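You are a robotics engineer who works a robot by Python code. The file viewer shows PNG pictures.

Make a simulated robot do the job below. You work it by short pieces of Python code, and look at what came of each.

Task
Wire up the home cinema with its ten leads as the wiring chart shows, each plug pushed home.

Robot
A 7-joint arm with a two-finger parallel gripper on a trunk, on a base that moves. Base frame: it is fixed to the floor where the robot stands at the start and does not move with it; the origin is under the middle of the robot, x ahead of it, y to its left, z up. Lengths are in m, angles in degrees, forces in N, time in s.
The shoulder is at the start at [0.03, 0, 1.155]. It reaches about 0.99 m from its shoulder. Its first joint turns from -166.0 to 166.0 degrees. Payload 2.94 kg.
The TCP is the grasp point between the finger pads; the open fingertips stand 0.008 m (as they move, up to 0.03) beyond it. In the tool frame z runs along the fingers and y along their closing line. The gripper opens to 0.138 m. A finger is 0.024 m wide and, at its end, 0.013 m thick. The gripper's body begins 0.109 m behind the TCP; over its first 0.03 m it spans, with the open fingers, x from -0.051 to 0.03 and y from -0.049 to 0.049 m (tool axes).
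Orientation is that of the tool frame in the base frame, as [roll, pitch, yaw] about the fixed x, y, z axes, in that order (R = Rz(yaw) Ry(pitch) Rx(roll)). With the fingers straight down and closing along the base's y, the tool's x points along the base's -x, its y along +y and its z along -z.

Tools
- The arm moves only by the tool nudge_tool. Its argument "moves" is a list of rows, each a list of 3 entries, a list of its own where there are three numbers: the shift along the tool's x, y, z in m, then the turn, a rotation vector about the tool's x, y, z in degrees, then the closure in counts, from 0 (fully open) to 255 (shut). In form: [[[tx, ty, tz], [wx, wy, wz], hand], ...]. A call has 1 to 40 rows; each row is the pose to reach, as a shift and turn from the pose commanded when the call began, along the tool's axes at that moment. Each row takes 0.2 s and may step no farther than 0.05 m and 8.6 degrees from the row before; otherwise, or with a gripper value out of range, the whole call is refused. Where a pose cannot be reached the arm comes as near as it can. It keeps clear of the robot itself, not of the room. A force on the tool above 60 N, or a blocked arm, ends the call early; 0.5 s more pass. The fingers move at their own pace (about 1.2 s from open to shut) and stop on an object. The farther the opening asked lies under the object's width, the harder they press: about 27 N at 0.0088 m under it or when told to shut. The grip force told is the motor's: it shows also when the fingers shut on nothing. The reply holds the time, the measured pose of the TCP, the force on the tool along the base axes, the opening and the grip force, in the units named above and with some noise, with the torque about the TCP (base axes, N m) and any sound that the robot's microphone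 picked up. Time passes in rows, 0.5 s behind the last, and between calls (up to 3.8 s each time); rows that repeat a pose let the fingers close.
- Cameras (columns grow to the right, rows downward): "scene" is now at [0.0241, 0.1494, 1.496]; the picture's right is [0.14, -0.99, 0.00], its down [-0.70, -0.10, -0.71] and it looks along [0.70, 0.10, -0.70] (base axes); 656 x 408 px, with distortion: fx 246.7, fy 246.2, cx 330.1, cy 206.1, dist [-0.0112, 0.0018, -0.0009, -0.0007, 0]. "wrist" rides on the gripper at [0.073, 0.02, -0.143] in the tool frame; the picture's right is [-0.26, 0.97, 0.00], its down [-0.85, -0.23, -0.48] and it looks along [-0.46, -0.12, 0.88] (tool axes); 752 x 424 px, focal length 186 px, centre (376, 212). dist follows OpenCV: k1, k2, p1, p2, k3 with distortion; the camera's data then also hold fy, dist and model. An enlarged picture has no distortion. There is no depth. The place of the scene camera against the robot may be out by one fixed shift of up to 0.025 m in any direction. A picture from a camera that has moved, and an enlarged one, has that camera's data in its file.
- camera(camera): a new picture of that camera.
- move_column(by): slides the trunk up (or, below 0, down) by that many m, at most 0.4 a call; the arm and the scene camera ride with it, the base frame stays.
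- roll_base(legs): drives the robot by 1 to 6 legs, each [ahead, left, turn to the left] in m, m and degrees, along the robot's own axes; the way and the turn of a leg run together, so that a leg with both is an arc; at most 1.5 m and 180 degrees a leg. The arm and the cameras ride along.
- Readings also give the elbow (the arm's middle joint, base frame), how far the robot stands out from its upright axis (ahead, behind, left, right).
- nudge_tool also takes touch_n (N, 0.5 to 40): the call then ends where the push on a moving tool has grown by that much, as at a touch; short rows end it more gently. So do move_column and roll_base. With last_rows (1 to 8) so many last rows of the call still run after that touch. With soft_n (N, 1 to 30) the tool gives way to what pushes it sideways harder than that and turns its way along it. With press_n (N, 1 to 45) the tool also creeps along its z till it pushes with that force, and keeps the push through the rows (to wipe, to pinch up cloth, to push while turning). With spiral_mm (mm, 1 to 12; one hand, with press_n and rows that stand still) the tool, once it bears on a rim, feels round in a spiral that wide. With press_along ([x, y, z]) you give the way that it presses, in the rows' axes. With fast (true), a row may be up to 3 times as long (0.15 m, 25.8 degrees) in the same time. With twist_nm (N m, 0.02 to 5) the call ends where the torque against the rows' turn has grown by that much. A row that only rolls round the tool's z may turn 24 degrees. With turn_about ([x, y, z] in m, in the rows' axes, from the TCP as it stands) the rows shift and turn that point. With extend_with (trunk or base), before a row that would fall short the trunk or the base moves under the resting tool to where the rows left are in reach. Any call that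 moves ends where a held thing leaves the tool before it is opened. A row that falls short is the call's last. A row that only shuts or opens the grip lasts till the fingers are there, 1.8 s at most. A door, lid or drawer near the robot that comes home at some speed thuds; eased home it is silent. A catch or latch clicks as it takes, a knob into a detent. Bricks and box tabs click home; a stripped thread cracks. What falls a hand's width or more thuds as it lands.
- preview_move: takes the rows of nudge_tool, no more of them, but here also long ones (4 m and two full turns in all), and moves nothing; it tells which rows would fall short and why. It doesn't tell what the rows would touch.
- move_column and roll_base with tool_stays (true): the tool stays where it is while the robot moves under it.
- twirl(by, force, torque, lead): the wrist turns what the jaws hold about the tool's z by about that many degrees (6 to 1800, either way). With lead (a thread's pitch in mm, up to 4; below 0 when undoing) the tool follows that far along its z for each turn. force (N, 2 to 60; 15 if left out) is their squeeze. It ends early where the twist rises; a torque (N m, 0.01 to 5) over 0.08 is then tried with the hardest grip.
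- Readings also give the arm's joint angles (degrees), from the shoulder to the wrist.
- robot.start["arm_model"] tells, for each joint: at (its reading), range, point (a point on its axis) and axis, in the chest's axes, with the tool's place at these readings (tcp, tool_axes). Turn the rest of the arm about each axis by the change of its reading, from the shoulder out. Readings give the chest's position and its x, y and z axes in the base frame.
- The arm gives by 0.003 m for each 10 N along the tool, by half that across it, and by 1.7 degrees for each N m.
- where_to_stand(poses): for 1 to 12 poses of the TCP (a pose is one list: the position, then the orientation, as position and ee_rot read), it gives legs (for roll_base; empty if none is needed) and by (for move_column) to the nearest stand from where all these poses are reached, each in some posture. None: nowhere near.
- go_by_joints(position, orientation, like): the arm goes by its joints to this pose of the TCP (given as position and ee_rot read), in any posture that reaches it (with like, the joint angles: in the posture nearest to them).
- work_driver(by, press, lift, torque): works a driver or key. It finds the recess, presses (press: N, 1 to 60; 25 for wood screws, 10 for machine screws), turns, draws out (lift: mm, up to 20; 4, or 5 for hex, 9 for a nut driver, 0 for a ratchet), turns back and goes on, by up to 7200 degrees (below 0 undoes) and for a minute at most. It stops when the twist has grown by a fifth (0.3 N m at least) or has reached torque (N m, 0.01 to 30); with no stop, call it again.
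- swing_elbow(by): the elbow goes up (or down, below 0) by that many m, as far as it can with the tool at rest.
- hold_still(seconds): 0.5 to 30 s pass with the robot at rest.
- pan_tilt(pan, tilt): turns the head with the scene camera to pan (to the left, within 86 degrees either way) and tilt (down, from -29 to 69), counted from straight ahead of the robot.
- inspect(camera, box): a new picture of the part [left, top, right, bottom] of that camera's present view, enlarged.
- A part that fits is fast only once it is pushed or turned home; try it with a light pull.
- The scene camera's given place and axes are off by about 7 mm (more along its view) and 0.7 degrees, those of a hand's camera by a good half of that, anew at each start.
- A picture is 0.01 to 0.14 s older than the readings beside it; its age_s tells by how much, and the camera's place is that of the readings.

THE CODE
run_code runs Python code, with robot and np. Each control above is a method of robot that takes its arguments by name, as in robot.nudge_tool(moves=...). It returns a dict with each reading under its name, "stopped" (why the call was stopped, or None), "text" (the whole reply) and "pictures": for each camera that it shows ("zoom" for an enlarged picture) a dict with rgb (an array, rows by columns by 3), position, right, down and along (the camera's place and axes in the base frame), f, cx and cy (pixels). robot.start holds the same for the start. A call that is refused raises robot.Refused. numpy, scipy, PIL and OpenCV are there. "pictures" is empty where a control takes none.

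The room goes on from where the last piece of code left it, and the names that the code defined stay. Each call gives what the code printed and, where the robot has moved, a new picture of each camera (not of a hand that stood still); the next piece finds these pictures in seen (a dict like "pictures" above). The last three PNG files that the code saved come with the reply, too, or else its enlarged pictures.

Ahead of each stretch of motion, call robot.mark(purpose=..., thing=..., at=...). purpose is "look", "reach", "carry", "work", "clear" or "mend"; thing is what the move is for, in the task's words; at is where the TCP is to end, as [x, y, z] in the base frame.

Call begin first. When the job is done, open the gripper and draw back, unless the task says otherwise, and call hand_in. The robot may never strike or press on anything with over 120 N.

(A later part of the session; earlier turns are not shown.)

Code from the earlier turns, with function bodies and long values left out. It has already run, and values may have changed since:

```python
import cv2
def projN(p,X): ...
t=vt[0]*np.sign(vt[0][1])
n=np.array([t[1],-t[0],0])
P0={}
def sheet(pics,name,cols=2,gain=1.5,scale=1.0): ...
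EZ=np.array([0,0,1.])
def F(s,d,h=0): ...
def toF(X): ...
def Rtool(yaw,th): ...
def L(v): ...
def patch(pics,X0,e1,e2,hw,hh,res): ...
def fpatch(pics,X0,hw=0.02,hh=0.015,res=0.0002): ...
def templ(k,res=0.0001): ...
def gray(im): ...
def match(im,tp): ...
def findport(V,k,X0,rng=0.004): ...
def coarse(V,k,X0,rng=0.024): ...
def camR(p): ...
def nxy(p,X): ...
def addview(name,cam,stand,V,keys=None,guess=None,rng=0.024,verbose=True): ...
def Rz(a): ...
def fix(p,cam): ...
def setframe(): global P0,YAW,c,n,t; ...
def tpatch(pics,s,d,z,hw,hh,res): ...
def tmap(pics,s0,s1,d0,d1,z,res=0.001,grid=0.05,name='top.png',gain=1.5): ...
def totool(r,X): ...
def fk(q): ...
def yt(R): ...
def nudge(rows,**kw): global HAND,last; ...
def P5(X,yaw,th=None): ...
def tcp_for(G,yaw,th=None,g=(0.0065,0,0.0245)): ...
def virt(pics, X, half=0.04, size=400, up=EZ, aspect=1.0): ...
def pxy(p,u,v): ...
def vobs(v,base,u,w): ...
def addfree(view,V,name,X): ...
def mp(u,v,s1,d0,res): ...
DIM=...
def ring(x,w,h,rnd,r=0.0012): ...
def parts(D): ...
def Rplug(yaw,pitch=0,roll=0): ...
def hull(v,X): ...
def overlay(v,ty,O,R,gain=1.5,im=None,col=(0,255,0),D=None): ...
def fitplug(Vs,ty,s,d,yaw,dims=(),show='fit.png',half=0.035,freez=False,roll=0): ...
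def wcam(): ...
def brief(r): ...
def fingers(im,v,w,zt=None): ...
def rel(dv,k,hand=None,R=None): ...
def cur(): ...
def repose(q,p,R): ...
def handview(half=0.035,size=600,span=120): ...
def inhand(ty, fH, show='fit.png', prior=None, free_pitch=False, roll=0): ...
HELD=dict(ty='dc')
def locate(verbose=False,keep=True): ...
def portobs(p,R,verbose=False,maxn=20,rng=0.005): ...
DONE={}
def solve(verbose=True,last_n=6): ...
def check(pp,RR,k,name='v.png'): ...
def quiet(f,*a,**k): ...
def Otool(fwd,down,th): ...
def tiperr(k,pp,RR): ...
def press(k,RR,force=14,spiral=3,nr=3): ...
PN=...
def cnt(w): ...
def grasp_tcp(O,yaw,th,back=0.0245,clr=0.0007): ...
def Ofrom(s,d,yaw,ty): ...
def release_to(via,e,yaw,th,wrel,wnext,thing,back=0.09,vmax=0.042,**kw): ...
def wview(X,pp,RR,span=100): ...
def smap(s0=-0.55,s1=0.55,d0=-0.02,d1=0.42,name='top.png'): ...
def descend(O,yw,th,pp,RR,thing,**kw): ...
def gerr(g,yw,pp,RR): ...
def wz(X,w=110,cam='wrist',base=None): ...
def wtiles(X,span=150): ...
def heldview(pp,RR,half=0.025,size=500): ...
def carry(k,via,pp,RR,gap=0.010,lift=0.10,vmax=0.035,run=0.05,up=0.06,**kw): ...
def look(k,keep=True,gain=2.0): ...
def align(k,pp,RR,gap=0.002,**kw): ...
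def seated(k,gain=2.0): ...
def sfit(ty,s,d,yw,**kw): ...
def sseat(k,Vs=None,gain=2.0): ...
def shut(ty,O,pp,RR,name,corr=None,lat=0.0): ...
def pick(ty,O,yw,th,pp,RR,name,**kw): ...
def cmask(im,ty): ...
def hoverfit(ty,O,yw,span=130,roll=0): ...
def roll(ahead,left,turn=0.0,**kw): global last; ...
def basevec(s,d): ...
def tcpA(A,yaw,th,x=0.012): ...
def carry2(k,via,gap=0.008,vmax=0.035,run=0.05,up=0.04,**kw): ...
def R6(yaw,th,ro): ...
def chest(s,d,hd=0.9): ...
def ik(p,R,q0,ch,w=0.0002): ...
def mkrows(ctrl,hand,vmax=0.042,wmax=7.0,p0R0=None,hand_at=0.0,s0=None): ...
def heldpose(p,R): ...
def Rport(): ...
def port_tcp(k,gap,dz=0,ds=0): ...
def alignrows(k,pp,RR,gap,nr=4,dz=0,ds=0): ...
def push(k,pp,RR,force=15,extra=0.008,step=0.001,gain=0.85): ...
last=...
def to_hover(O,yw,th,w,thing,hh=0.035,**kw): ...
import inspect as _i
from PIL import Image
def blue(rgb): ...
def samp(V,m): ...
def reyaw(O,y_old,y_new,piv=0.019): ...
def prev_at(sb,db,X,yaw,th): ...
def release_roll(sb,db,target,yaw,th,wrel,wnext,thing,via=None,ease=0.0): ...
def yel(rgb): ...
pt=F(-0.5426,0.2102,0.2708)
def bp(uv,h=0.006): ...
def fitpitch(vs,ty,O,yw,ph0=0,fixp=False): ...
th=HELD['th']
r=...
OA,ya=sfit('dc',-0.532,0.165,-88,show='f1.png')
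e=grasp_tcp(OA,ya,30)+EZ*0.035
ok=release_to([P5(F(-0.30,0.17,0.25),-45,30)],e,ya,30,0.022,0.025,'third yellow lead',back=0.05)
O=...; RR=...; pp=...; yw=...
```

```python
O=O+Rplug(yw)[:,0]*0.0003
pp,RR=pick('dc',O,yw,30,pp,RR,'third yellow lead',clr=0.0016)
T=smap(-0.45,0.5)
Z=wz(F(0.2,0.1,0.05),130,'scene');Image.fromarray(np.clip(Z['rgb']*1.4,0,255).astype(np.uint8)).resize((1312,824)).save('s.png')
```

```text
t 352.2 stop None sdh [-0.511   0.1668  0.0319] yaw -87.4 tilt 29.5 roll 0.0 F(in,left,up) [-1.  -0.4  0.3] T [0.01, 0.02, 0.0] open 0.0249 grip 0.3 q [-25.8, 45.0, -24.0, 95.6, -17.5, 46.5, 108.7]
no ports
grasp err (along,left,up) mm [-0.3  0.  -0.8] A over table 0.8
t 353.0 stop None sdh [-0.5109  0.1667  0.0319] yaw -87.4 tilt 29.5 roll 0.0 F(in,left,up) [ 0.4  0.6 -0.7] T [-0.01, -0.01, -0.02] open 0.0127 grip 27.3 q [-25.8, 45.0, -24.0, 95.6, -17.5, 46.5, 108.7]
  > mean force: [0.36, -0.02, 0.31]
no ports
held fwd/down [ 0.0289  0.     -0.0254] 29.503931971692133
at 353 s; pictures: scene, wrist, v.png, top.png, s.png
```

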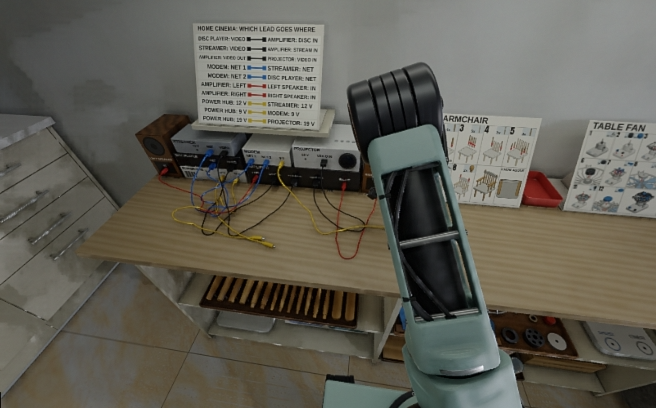

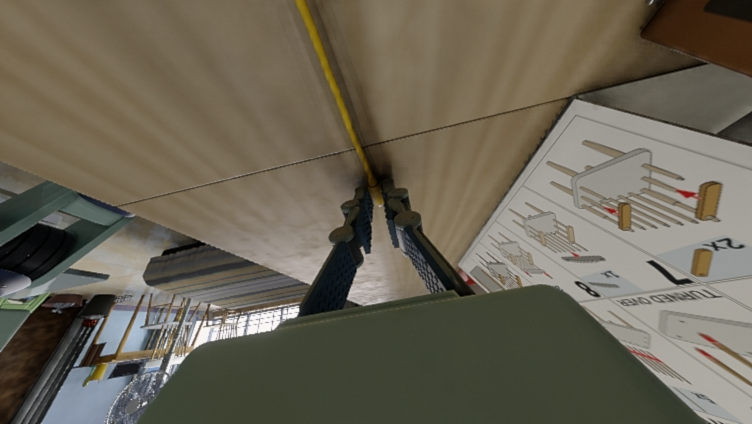

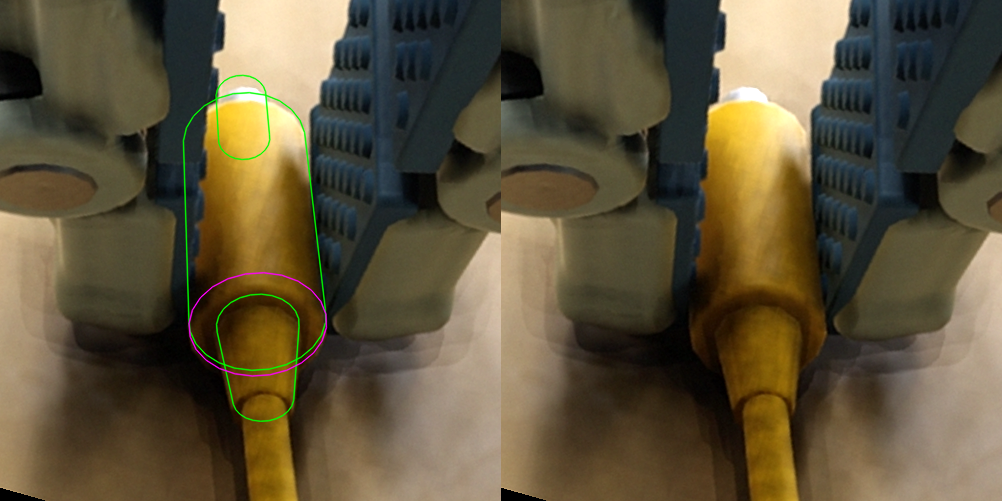

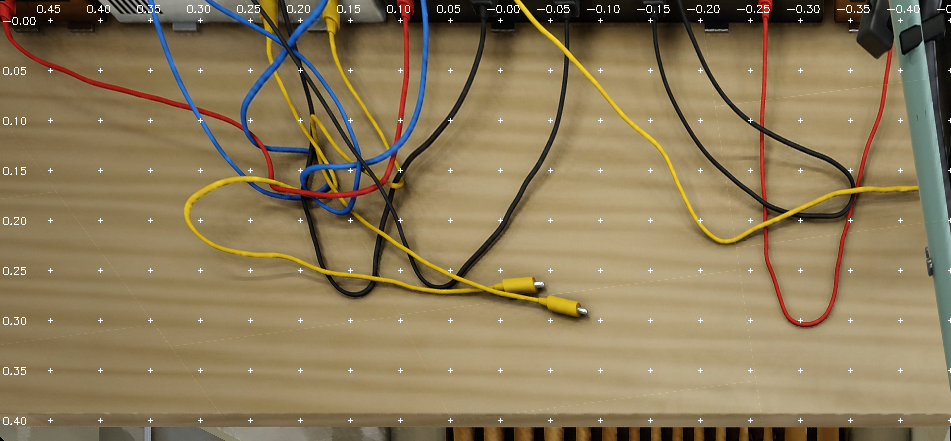

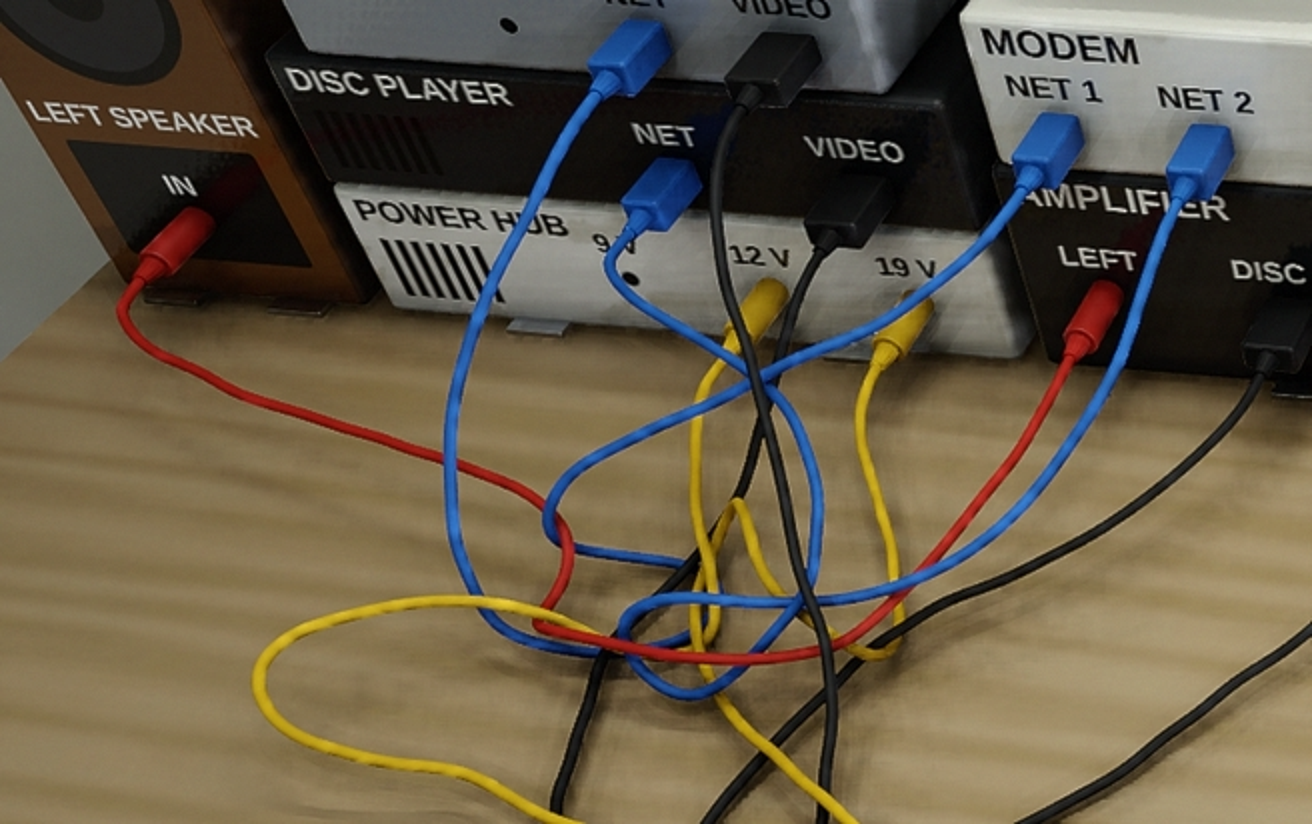

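```python
HELD['O']=Otool(0.0281,0.0257,HELD['th']);th=HELD['th']
rows=mkrows([P5(F(-0.50,0.18,0.15),-80,th),P5(F(-0.44,0.24,0.32),-45,th),P5(F(-0.34,0.25,0.36),-10,th)],255,vmax=0.04)
pv=robot.preview_move(moves=rows)['text'];print(len(rows),pv)
if 'every row' in pv:
    robot.mark(purpose='carry',thing='third yellow lead to '+PN['hub9'],at=L(port_tcp('hub9',0.008)));nudge(rows)
    dv,ah,lf=basevec(0.10,0.728);roll(ah,lf)
```

```text
16 every row is in reach
t 356.7 stop None sdh [-0.3377  0.2506  0.3604] yaw -10.0 tilt 29.6 roll -0.1 F(in,left,up) [-0.2  0.1  0. ] T [-0.02, 0.0, -0.04] open 0.0127 grip 27.0 q [-41.8, -6.7, -15.5, 106.6, -22.8, 57.4, 45.3]
t 361.9 stop None sdh [0.2204 0.2538 0.3605] yaw -10.4 tilt 29.6 roll -0.2 F(in,left,up) [-0.7 -0.2 -0.2] T [0.01, 0.03, -0.04] open 0.0127 grip 26.8 q [-41.8, -6.7, -15.5, 106.6, -22.8, 57.4, 45.3]
base s,d [0.1012 0.7304] heading 0.46321644542730933
at 362 s; pictures: scene, wrist
```

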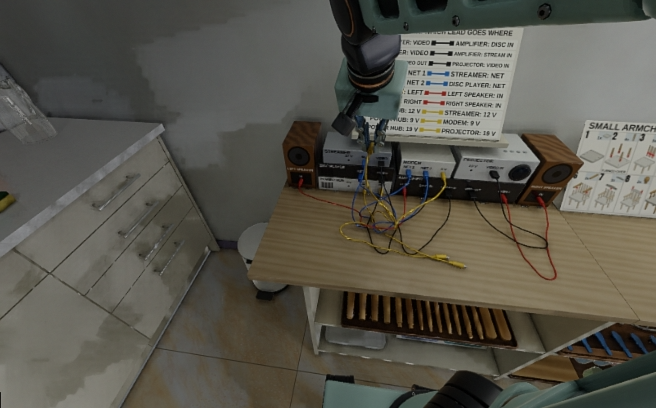

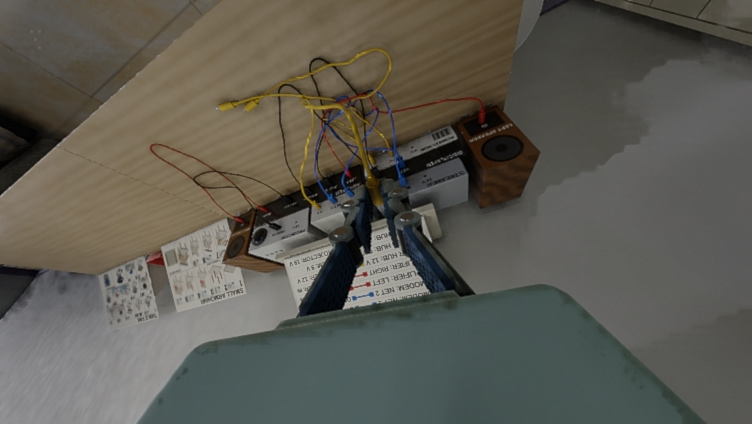

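```python
Za=fix(Z,'scene');Zb=fix(wz(F(0.25,0.1,0.05),110,'scene'),'scene')
Image.fromarray(np.clip(Zb['rgb']*1.4,0,255).astype(np.uint8)).resize((1312,824)).save('s.png')
def red(rgb):
    r=rgb.astype(float);return ((r[...,0]>2.2*r[...,1])&(r[...,0]>70)).astype(np.float32)
G=np.array([[s,d,h] for s in np.arange(0.21,0.34,0.002) for d in np.arange(0.03,0.24,0.01) for h in np.arange(0,0.16,0.002)])
X=F(0,0,0)+G[:,:1]*t-G[:,1:2]*n+G[:,2:]*EZ
from scipy import ndimage as ndi
for nm,fn in (('blue',blue),('red',red),('yel',yel)):
    hit=(samp(Za,fn(Za['rgb']))*samp(Zb,fn(Zb['rgb'])))>0
    print(nm)
    for d in np.arange(0.03,0.24,0.01):
        m=abs(G[:,1]-d)<0.003;im=hit[m].reshape(-1,80);lab,k=ndi.label(im,np.ones((3,3)))
        c=[(round(0.21+0.002*a,3),round(0.002*b,3)) for a,b in ndi.center_of_mass(im,lab,range(1,k+1))]
        if c: print('  d',round(d,2),[(float(a),float(b)) for a,b in c])
```

```text
blue
  d 0.03 [(0.225, 0.139), (0.229, 0.088), (0.239, 0.034)]
  d 0.04 [(0.223, 0.14), (0.228, 0.09), (0.238, 0.05)]
  d 0.05 [(0.223, 0.138), (0.234, 0.073), (0.236, 0.122)]
  d 0.06 [(0.23, 0.129), (0.227, 0.081), (0.249, 0.001)]
  d 0.07 [(0.216, 0.08), (0.23, 0.126), (0.249, 0.004)]
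  d 0.08 [(0.21, 0.086), (0.23, 0.124), (0.249, 0.008)]
  d 0.09 [(0.23, 0.121), (0.249, 0.012)]
  d 0.1 [(0.234, 0.113), (0.249, 0.014)]
  d 0.11 [(0.226, 0.12), (0.239, 0.103), (0.249, 0.013)]
  d 0.12 [(0.221, 0.123), (0.243, 0.093), (0.248, 0.006)]
  d 0.13 [(0.212, 0.005), (0.21, 0.05), (0.215, 0.127), (0.223, 0.008), (0.246, 0.082)]
  d 0.14 [(0.213, 0.016), (0.218, 0.046), (0.21, 0.132), (0.222, 0.018), (0.249, 0.068)]
  d 0.15 [(0.211, 0.026), (0.249, 0.055)]
  d 0.16 [(0.247, 0.042)]
  d 0.17 [(0.226, 0.0), (0.241, 0.027)]
  d 0.18 [(0.224, 0.012), (0.221, 0.081)]
  d 0.19 [(0.211, 0.02), (0.218, 0.067)]
  d 0.2 [(0.21, 0.077)]
red
  d 0.09 [(0.322, 0.015), (0.33, 0.018), (0.338, 0.021)]
  d 0.1 [(0.302, 0.021), (0.326, 0.028)]
  d 0.11 [(0.264, 0.02), (0.274, 0.024), (0.279, 0.026), (0.306, 0.034), (0.334, 0.041), (0.339, 0.042)]
  d 0.12 [(0.263, 0.031), (0.286, 0.039), (0.303, 0.044), (0.31, 0.046)]
  d 0.13 [(0.241, 0.033), (0.254, 0.039), (0.26, 0.042), (0.27, 0.044), (0.28, 0.048)]
  d 0.14 [(0.222, 0.027)]
  d 0.15 [(0.218, 0.024)]
  d 0.16 [(0.218, 0.019), (0.22, 0.014)]
  d 0.17 [(0.212, 0.007), (0.218, 0.019)]
  d 0.18 [(0.212, 0.018)]
yel
  d 0.03 [(0.214, 0.027)]
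  d 0.04 [(0.21, 0.034), (0.214, 0.022)]
  d 0.05 [(0.212, 0.027)]
  d 0.06 [(0.212, 0.027)]
  d 0.07 [(0.21, 0.018)]
  d 0.09 [(0.33, 0.018)]
  d 0.1 [(0.287, 0.016), (0.322, 0.027)]
  d 0.11 [(0.264, 0.019), (0.275, 0.024), (0.31, 0.034)]
  d 0.12 [(0.263, 0.031), (0.293, 0.04), (0.318, 0.048), (0.325, 0.05), (0.332, 0.052)]
  d 0.13 [(0.232, 0.024), (0.241, 0.033), (0.256, 0.04), (0.274, 0.046), (0.28, 0.048), (0.286, 0.05)]
  d 0.14 [(0.222, 0.026), (0.232, 0.038)]
  d 0.15 [(0.219, 0.022)]
  d 0.16 [(0.232, 0.004), (0.219, 0.017)]
  d 0.17 [(0.225, 0.014)]
  d 0.18 [(0.227, 0.025)]
  d 0.19 [(0.236, 0.037)]
  d 0.2 [(0.242, 0.045)]
  d 0.21 [(0.211, 0.134), (0.223, 0.058), (0.239, 0.056), (0.27, 0.041)]
  d 0.22 [(0.218, 0.068), (0.212, 0.146), (0.28, 0.038)]
  d 0.23 [(0.214, 0.077), (0.213, 0.157), (0.279, 0.033)]
at 362 s; pictures: s.png
```

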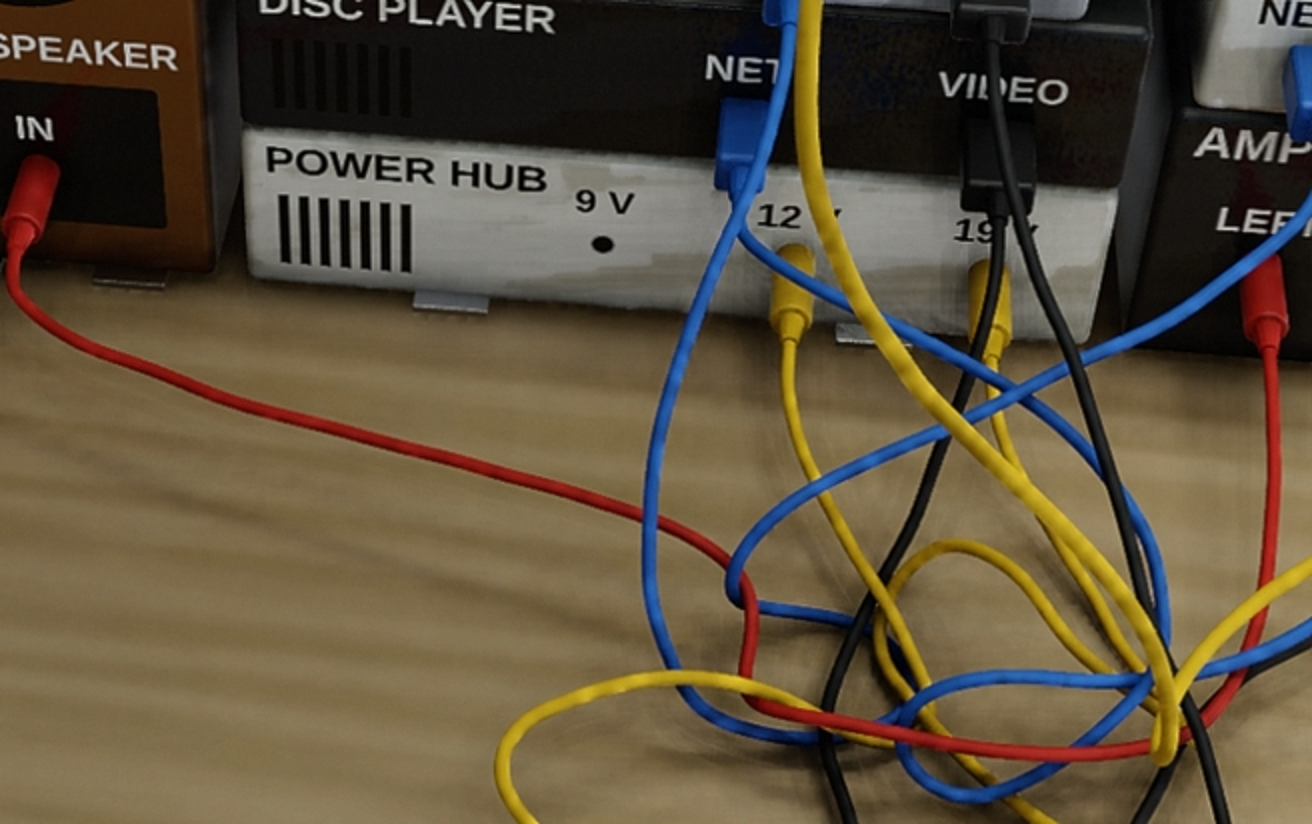

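```python
O2a,y2a=sfit('dc',-0.064,0.286,-108,show=None);OYb,yYb=sfit('dc',-0.02,0.264,-90,show=None)
k='hub9';e=port_tcp(k,0.011)
rows=mkrows([P5(F(0.31,0.23,0.29),0,th),P5(F(0.31,0.11,0.17),0,th),P5(e-n*0.035+t*0.012+EZ*0.02,0,th),P5(e-n*0.015,0,th),P5(e,0,th)],255,vmax=0.033)
pv=robot.preview_move(moves=rows)['text'];print(len(rows),pv)
if 'every row' in pv:
    robot.mark(purpose='carry',thing='third yellow lead to '+PN[k],at=L(e));nudge(rows);pp,RR=look(k)
```

```text
Traceback (most recent call last):
  File "code142", line 1, in <module>
    O2a,y2a=sfit('dc',-0.064,0.286,-108,show=None);OYb,yYb=sfit('dc',-0.02,0.264,-90,show=None)
            ~~~~^^^^^^^^^^^^^^^^^^^^^^^^^^^^^^^^^^
  File "code41", line 4, in sfit
    Sk=[fix(wz(F(s,d,0.006),60,'scene'),'scene')]
               ~^^^^^^^^^^^
  File "code8", line 11, in F
    def F(s,d,h=0): return np.array([c[0],c[1],ZT])+s*t-d*n+h*EZ
                           ~~~~~~~~^^^^^^^^^^^^^^^^
ValueError: setting an array element with a sequence. The requested array has an inhomogeneous shape after 1 dimensions. The detected shape was (3,) + inhomogeneous part.
at 362 s; pictures: none, as the robot has not moved
```

```python
c=(pt-(-0.5426)*t+0.2102*n)[:2]
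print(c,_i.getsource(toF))
print({k_:np.round(toF(P0[k_]),4).tolist() for k_ in ('hub9','s12','p19','m9','LS')})
import types,builtins,dis
used=set()
def names(co):
    for ins in dis.get_instructions(co):
        if ins.opname=='LOAD_GLOBAL': used.add(ins.argval)
    for q in co.co_consts:
        if isinstance(q,types.CodeType): names(q)
for k_,v_ in list(globals().items()):
    if isinstance(v_,types.FunctionType) and v_.__globals__ is globals(): names(v_.__code__)
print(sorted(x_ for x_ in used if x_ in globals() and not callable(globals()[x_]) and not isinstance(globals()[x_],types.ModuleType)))
```

```text
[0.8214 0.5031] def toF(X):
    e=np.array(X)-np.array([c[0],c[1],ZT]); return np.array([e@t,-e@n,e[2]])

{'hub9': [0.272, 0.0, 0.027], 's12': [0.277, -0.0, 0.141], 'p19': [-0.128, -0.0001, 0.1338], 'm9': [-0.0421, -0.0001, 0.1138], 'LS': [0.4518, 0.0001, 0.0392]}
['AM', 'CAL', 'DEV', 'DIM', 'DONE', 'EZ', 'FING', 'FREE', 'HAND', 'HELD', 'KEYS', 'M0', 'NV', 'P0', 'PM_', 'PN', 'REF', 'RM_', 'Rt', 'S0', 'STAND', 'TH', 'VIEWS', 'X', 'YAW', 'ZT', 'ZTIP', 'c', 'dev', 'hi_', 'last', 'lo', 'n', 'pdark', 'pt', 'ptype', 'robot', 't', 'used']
at 362 s; pictures: none, as the robot has not moved
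```

```python
print(toF(cur()[0]))
O2a,y2a=sfit('dc',-0.064,0.286,-108,show=None);OYb,yYb=sfit('dc',-0.02,0.264,-90,show=None)
k='hub9';e=port_tcp(k,0.011)
rows=mkrows([P5(F(0.31,0.23,0.29),0,th),P5(F(0.31,0.11,0.17),0,th),P5(e-n*0.035+t*0.012+EZ*0.02,0,th),P5(e-n*0.015,0,th),P5(e,0,th)],255,vmax=0.033)
pv=robot.preview_move(moves=rows)['text'];print(len(rows),pv)
if 'every row' in pv:
    robot.mark(purpose='carry',thing='third yellow lead to '+PN[k],at=L(e));nudge(rows);pp,RR=look(k)
```

```text
[0.2204 0.2538 0.3605]
dc centre [-0.064   0.288   0.0065] yaw -102.3 {}
dc centre [-0.0196  0.2675  0.0065] yaw -85.3 {}
15 every row is in reach
t 365.4 stop None sdh [0.2702 0.0462 0.0532] yaw -0.0 tilt 29.5 roll 0.1 F(in,left,up) [ 1.3  0.7 -0.2] T [0.06, 0.04, 0.01] open 0.0127 grip 27.3 q [-23.9, 42.7, -8.5, 91.3, -11.4, 18.7, 29.5]
no ports
tip-port sdh mm [-1.7 10.1  0.4] plug yaw/pitch/roll [-0.   0.   0.1]
at 365 s; pictures: scene, wrist, v.png
```

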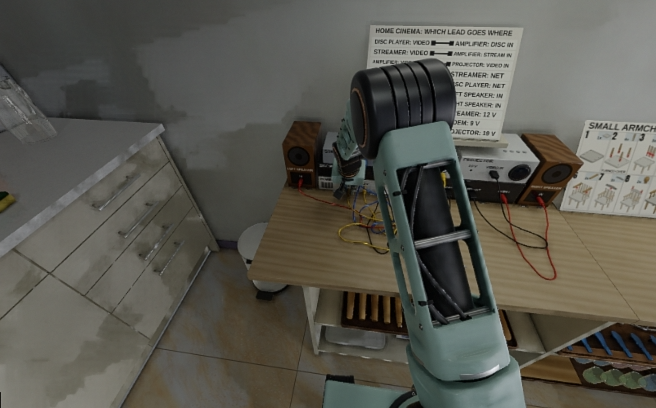

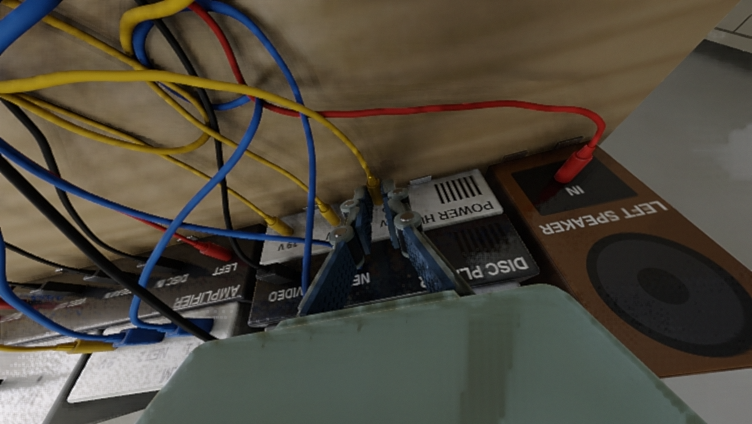

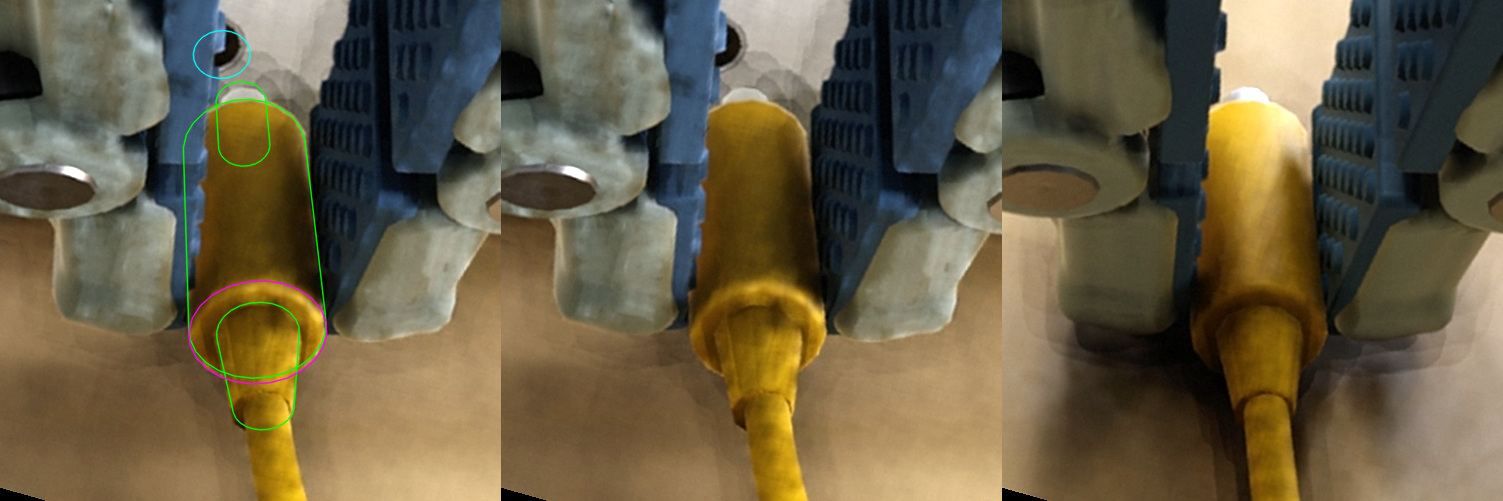

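```python
def look2(k,pp,RR,gain=2.0):
    tiperr(k,pp,RR);ty=HELD['ty']
    H,v=heldview(pp,RR);im=overlay(v,ty,*heldpose(pp,RR),gain=gain)
    u_,vv,_=projN(v,P0[k]+ring(0,DIM[ty]['tw']+0.001,DIM[ty]['th']+0.001,DIM[ty]['rnd'],0.0001)@Rplug(0).T);cv2.polylines(im,[np.round(np.c_[u_,vv]*16).astype(np.int32)],True,(0,255,255),1,cv2.LINE_AA,4)
    raw=np.clip(v['rgb']*gain,0,255).astype(np.uint8)
    sheet([cv2.resize(im[0:170,160:330],None,fx=3,fy=3,interpolation=cv2.INTER_CUBIC),cv2.resize(raw[0:170,160:330],None,fx=3,fy=3,interpolation=cv2.INTER_CUBIC)],'f1.png',gain=1,cols=2)
p_,RR=cur();pp=p_-t*0.0011-EZ*0.0010
look2('hub9',pp,RR)
```

```text
tip-port sdh mm [-2.8 10.1 -0.6] plug yaw/pitch/roll [-0.   0.   0.1]
at 365 s; pictures: f1.png
```

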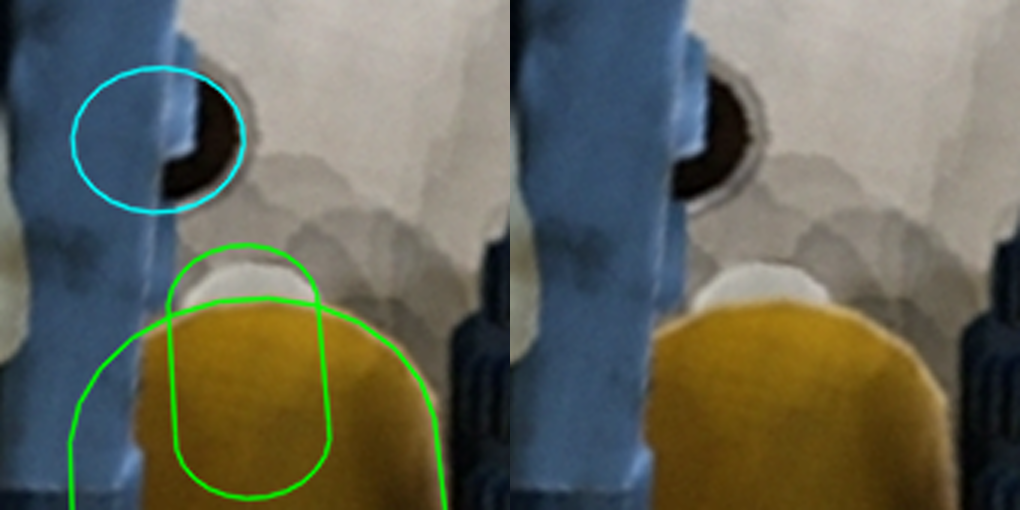

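```python
pp=p_-t*0.0012-EZ*0.0013;HELD['O'][1]=-0.0002
push('hub9',pp,RR,gain=0.85)
p_,RR=cur();pp=p_-t*0.0012-EZ*0.0013;tiperr('hub9',pp,RR)
H,v=heldview(pp,RR);sheet([overlay(v,'dc',P0['hub9'],Rplug(0),gain=2.),np.clip(v['rgb']*2.,0,255),np.clip(HELD['ref']*2.,0,255)],'v.png',gain=1,cols=3)
```

```text
t 370.7 stop stopped in row 23: the force on the tool changed by as much as was asked; the commanded pose now lies on the row's line, as far along as the tool got sdh [0.273  0.0268 0.0538] yaw -0.0 tilt 29.0 roll -0.1 F(in,left,up) [-3.  -0.8  1.6] T [0.0, 0.06, 0.0] open 0.0127 grip 27.1 q [-22.4, 45.4, -7.1, 85.6, -10.9, 22.1, 28.1]
  > heard: snap
  > stopped in row 23: the force on the tool changed by as much as was asked; the commanded pose now lies on the row's line, as far along as the tool got
tip-port sdh mm [-0.4 -9.1 -0.5] plug yaw/pitch/roll [-0.  -0.5 -0.1]
at 371 s; pictures: scene, wrist, v.png
```

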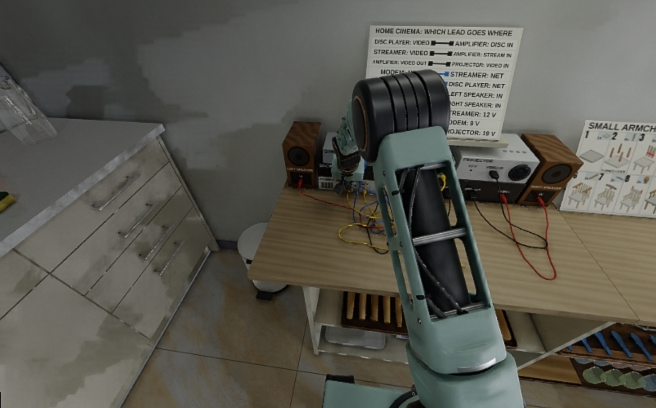

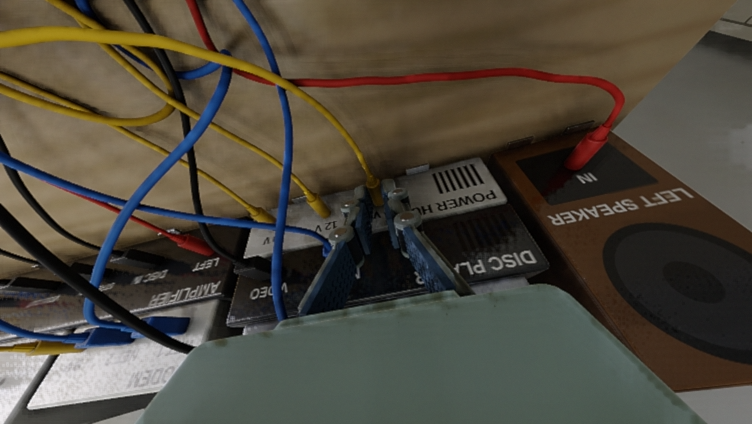

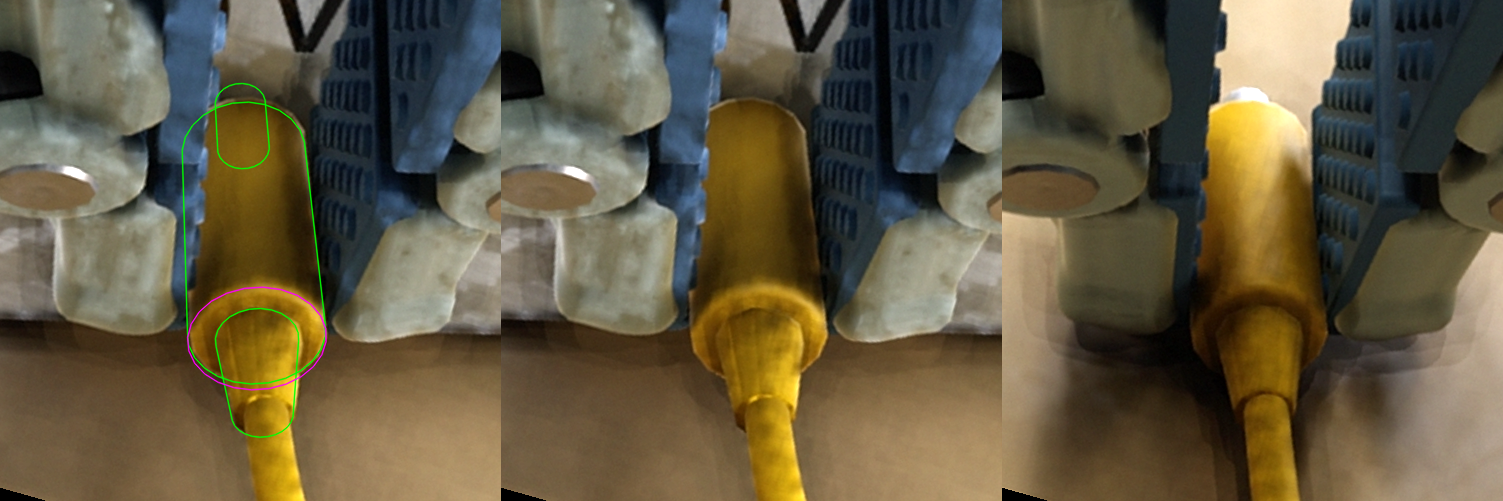

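```python
DONE['hub9']='YR_A'
e=grasp_tcp(O2a,y2a,30)+EZ*0.035
ok=release_to([P5(F(0.29,0.15,0.27),-10,30),P5(F(0.08,0.27,0.26),-70,30)],e,y2a,30,0.021,0.024,'19 V lead',back=0.06)
if ok:
    pp,RR,O,yw=hoverfit('dc',O2a,y2a,span=150)
    sheet(sseat('hub9'),'seat.png',gain=1,cols=2)
    Zb=fix(wz(F(0.12,0.13,0.03),130,'scene'),'scene')
    Image.fromarray(np.clip(Zb['rgb']*1.4,0,255).astype(np.uint8)).resize((1312,824)).save('s.png')
```

```text
22 every row is in reach
t 371.4 stop None sdh [0.2743 0.0262 0.0527] yaw 0.0 tilt 29.5 roll 0.0 F(in,left,up) [ 0.4 -0.  -0.3] T [0.0, 0.04, 0.03] open 0.0205 grip 0.0 q [-22.8, 45.3, -7.5, 85.9, -11.1, 21.4, 28.5]
  > mean force: [-0.66, 0.18, 0.34]
t 376.1 stop None sdh [-0.05    0.2852  0.0628] yaw -102.4 tilt 29.5 roll 0.5 F(in,left,up) [ 0.4 -0.  -0.3] T [-0.03, 0.0, 0.0] open 0.0236 grip 0.1 q [-30.9, 36.2, -41.5, 114.5, -9.7, 40.7, 105.2]
no ports
dc centre [-0.0643  0.2889  0.0065] yaw -101.8 {}
at 376 s; pictures: scene, wrist, fit.png, seat.png, s.png
```

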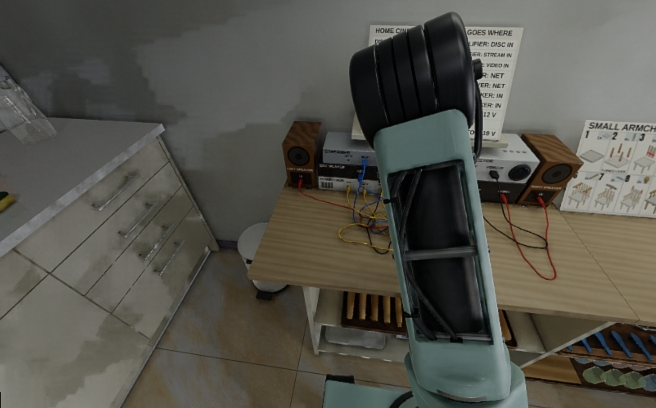

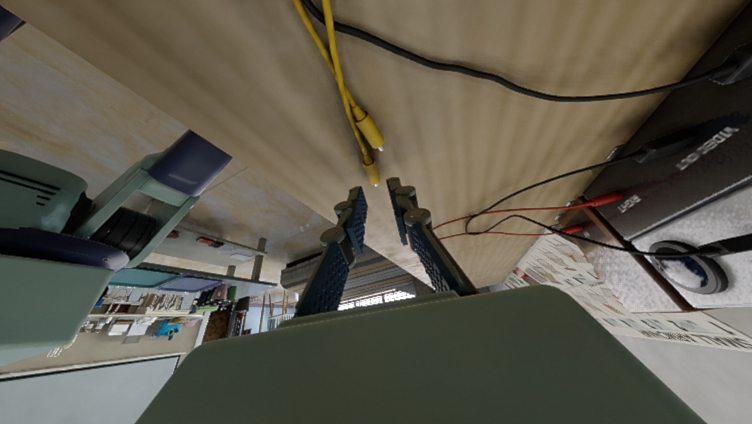

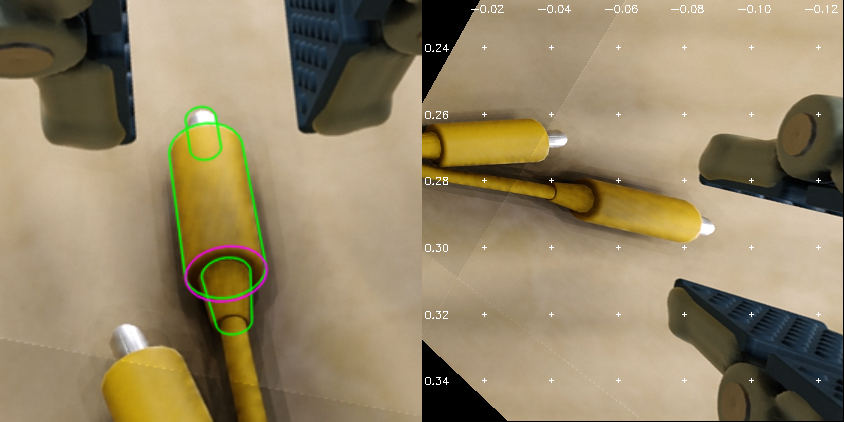

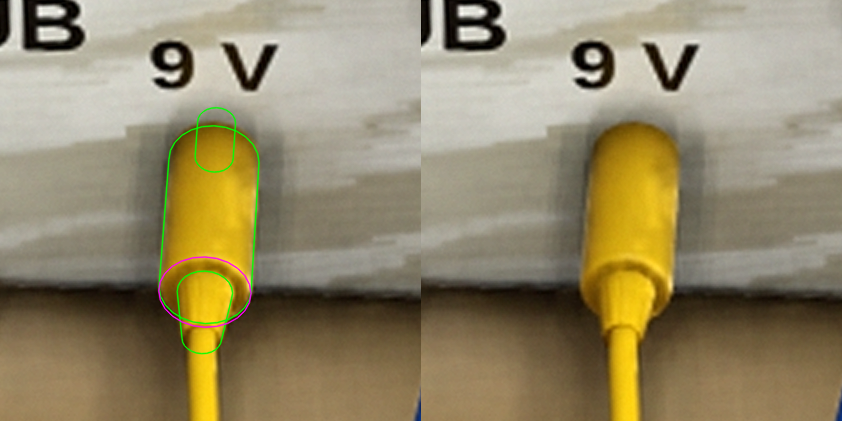

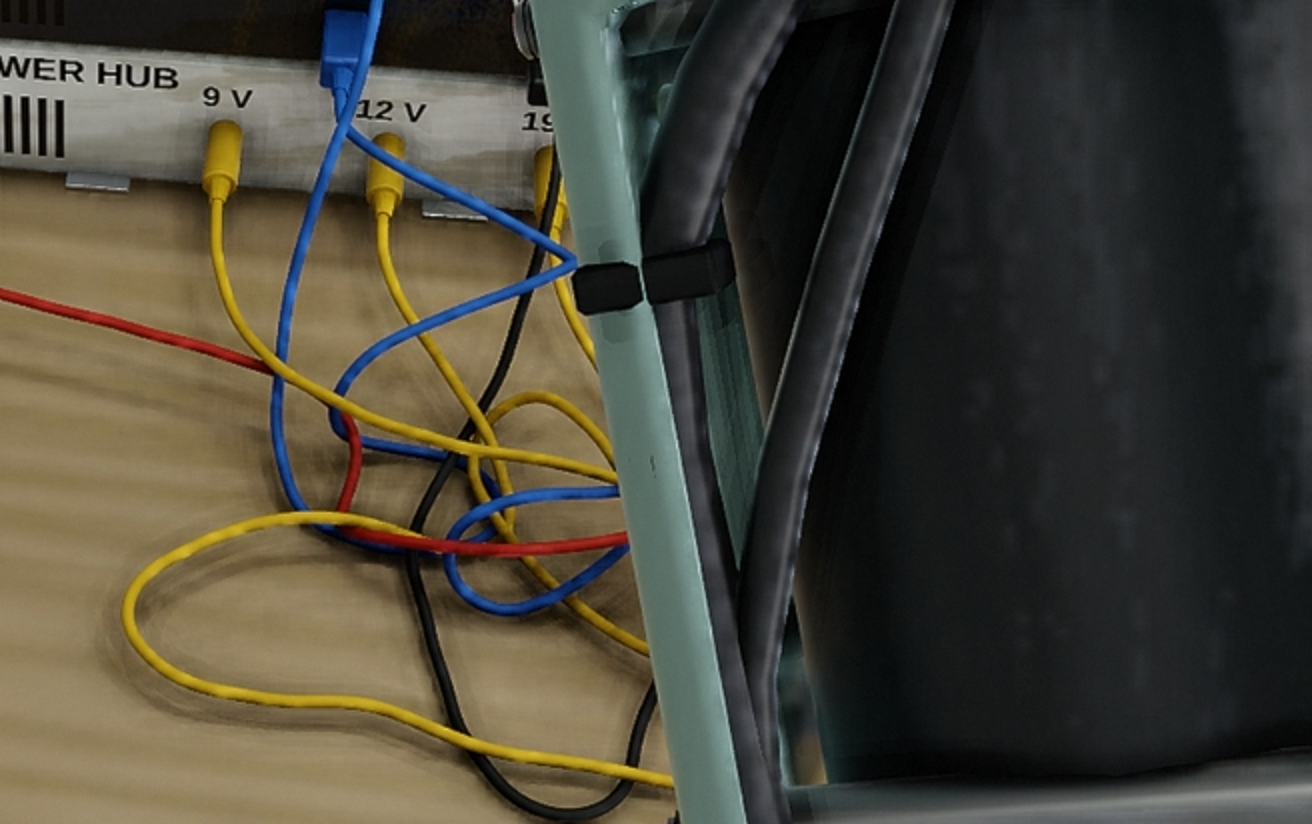

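```python
O=O+Rplug(yw)[:,0]*0.0002
pp,RR=pick('dc',O,yw,30,pp,RR,'19 V lead',clr=0.0018)
```

```text
t 377.3 stop None sdh [-0.0515  0.2859  0.0318] yaw -101.8 tilt 30.2 roll 0.2 F(in,left,up) [ 0.7 -0.2  0.2] T [-0.02, 0.01, -0.01] open 0.0236 grip 0.1 q [-30.0, 40.3, -40.1, 114.9, -8.7, 37.0, 105.8]
no ports
grasp err (along,left,up) mm [ 0.2  0.3 -1.1] A over table 0.7
t 378.1 stop None sdh [-0.0511  0.2859  0.0329] yaw -101.8 tilt 30.4 roll -0.2 F(in,left,up) [-0.7 -0.6  0.4] T [-0.01, 0.01, 0.03] open 0.0129 grip 26.9 q [-29.8, 40.5, -39.9, 114.5, -8.7, 37.6, 105.6]
  > mean force: [0.28, 0.35, 0.34]
no ports
held fwd/down [ 0.0287  0.     -0.0264] 30.432644887303052
at 378 s; pictures: scene, wrist, v.png
```

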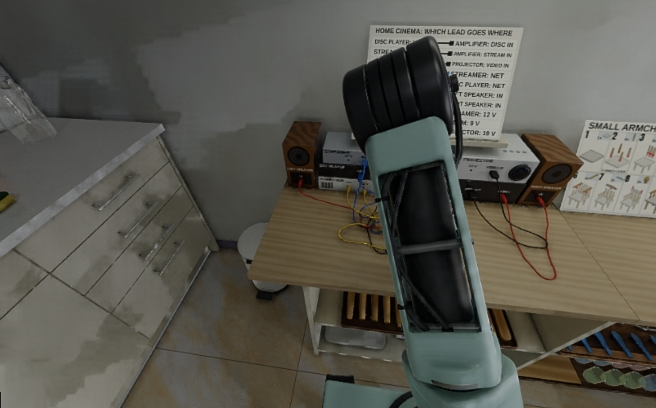

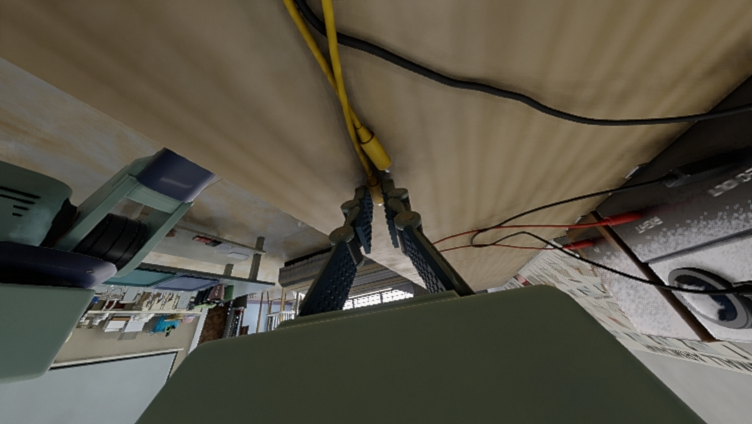

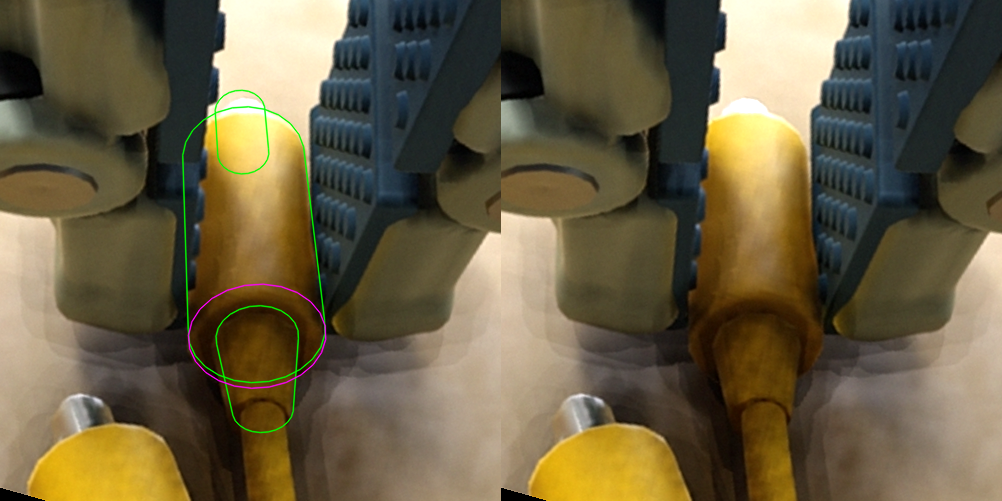

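```python
HELD['O']=Otool(0.0281,0.0265,HELD['th']);th=HELD['th']
k='p19';e=port_tcp(k,0.010)
rows=mkrows([P5(F(-0.06,0.28,0.11),-95,th),P5(F(-0.09,0.22,0.17),-55,th),P5(F(-0.11,0.135,0.17),-20,th)],255,vmax=0.025)
pv=robot.preview_move(moves=rows)['text'];print(len(rows),pv)
if 'every row' in pv:
    robot.mark(purpose='carry',thing='19 V lead to '+PN[k],at=L(e));nudge(rows)
    if np.linalg.norm(last['force'])<3:
        rows=mkrows([P5(e-n*0.045+t*0.004+EZ*0.003,-3,th),P5(e-n*0.02,0,th),P5(e,0,th)],255,vmax=0.008)
        pv=robot.preview_move(moves=rows)['text'];print(len(rows),pv)
        if 'every row' in pv:
            nudge(rows,touch_n=6);pp,RR=look(k)
    T=smap(-0.25,0.45)
```

```text
16 every row is in reach
t 381.7 stop None sdh [-0.1099  0.1342  0.1699] yaw -20.0 tilt 30.7 roll 0.1 F(in,left,up) [0.1 0.7 0.6] T [0.03, -0.01, 0.0] open 0.0131 grip 27.0 q [20.4, 21.0, -0.4, 105.9, 1.2, 22.4, -1.4]
15 every row is in reach
t 386.1 stop None sdh [-0.1282  0.0464  0.1614] yaw 0.1 tilt 30.5 roll 0.1 F(in,left,up) [-0.7  0.5  0.2] T [-0.03, -0.01, 0.0] open 0.0131 grip 26.9 q [34.0, 36.5, 14.6, 83.2, 6.2, 33.2, -28.4]
no ports
tip-port sdh mm [-0.1 10.3  1.2] plug yaw/pitch/roll [0.1 0.1 0.1]
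at 386 s; pictures: scene, wrist, v.png, top.png
```

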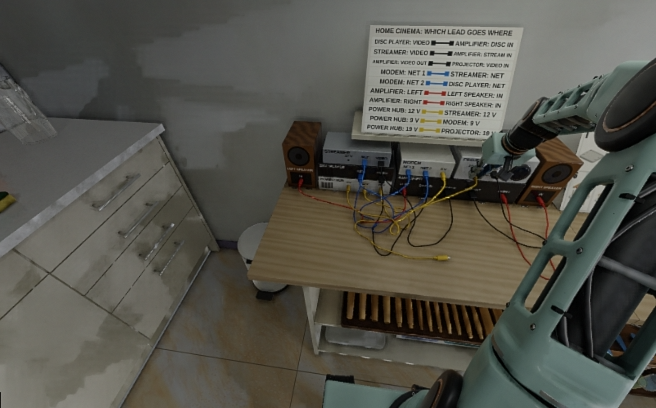

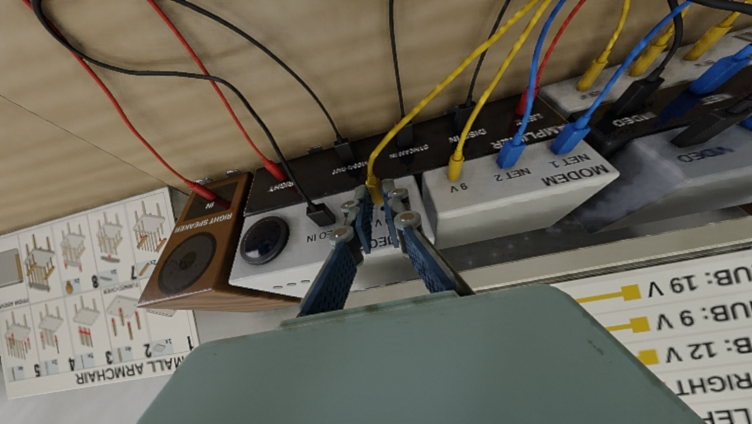

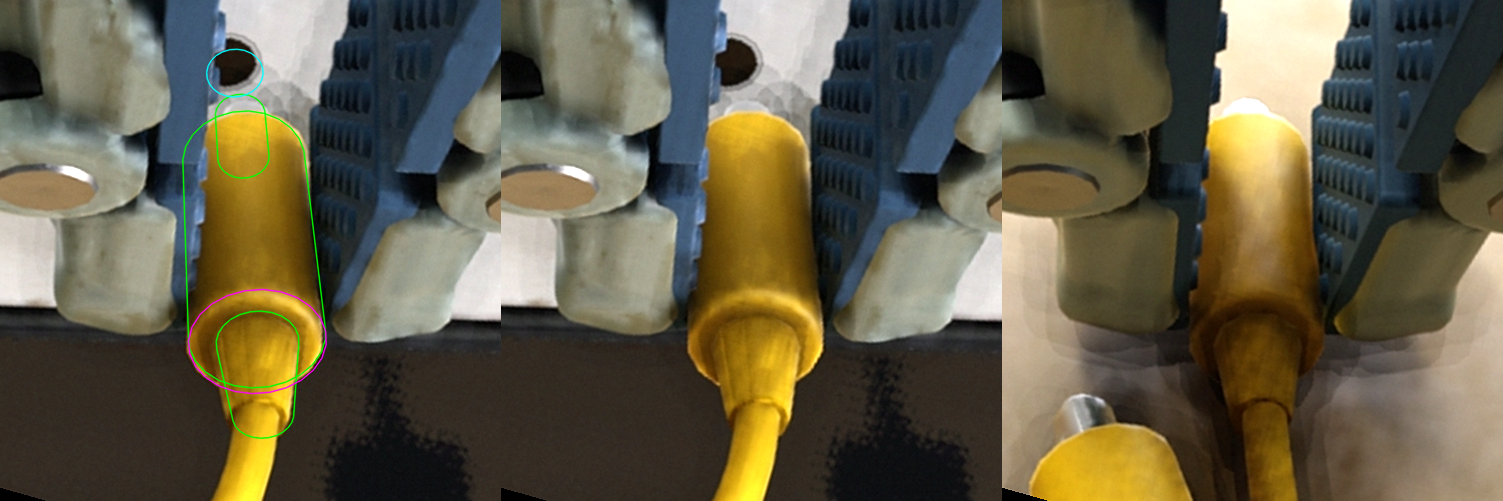

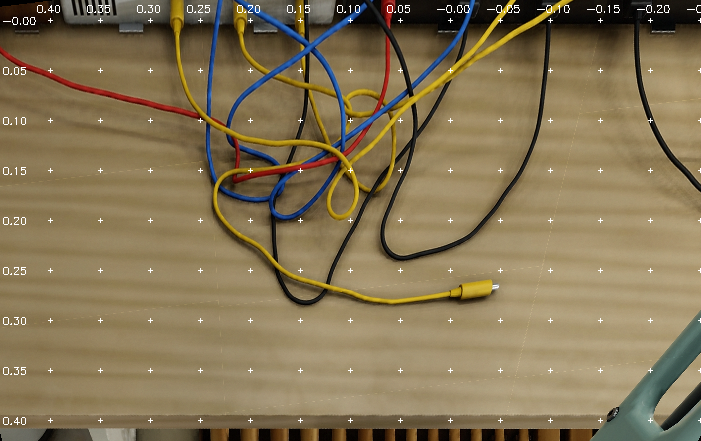

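```python
p_,RR=cur();BI=-t*0.0006-EZ*0.0014;pp=p_+BI
look2('p19',pp,RR)
```

```text
tip-port sdh mm [-0.7 10.3 -0.2] plug yaw/pitch/roll [0.1 0.1 0.1]
at 386 s; pictures: f1.png
```

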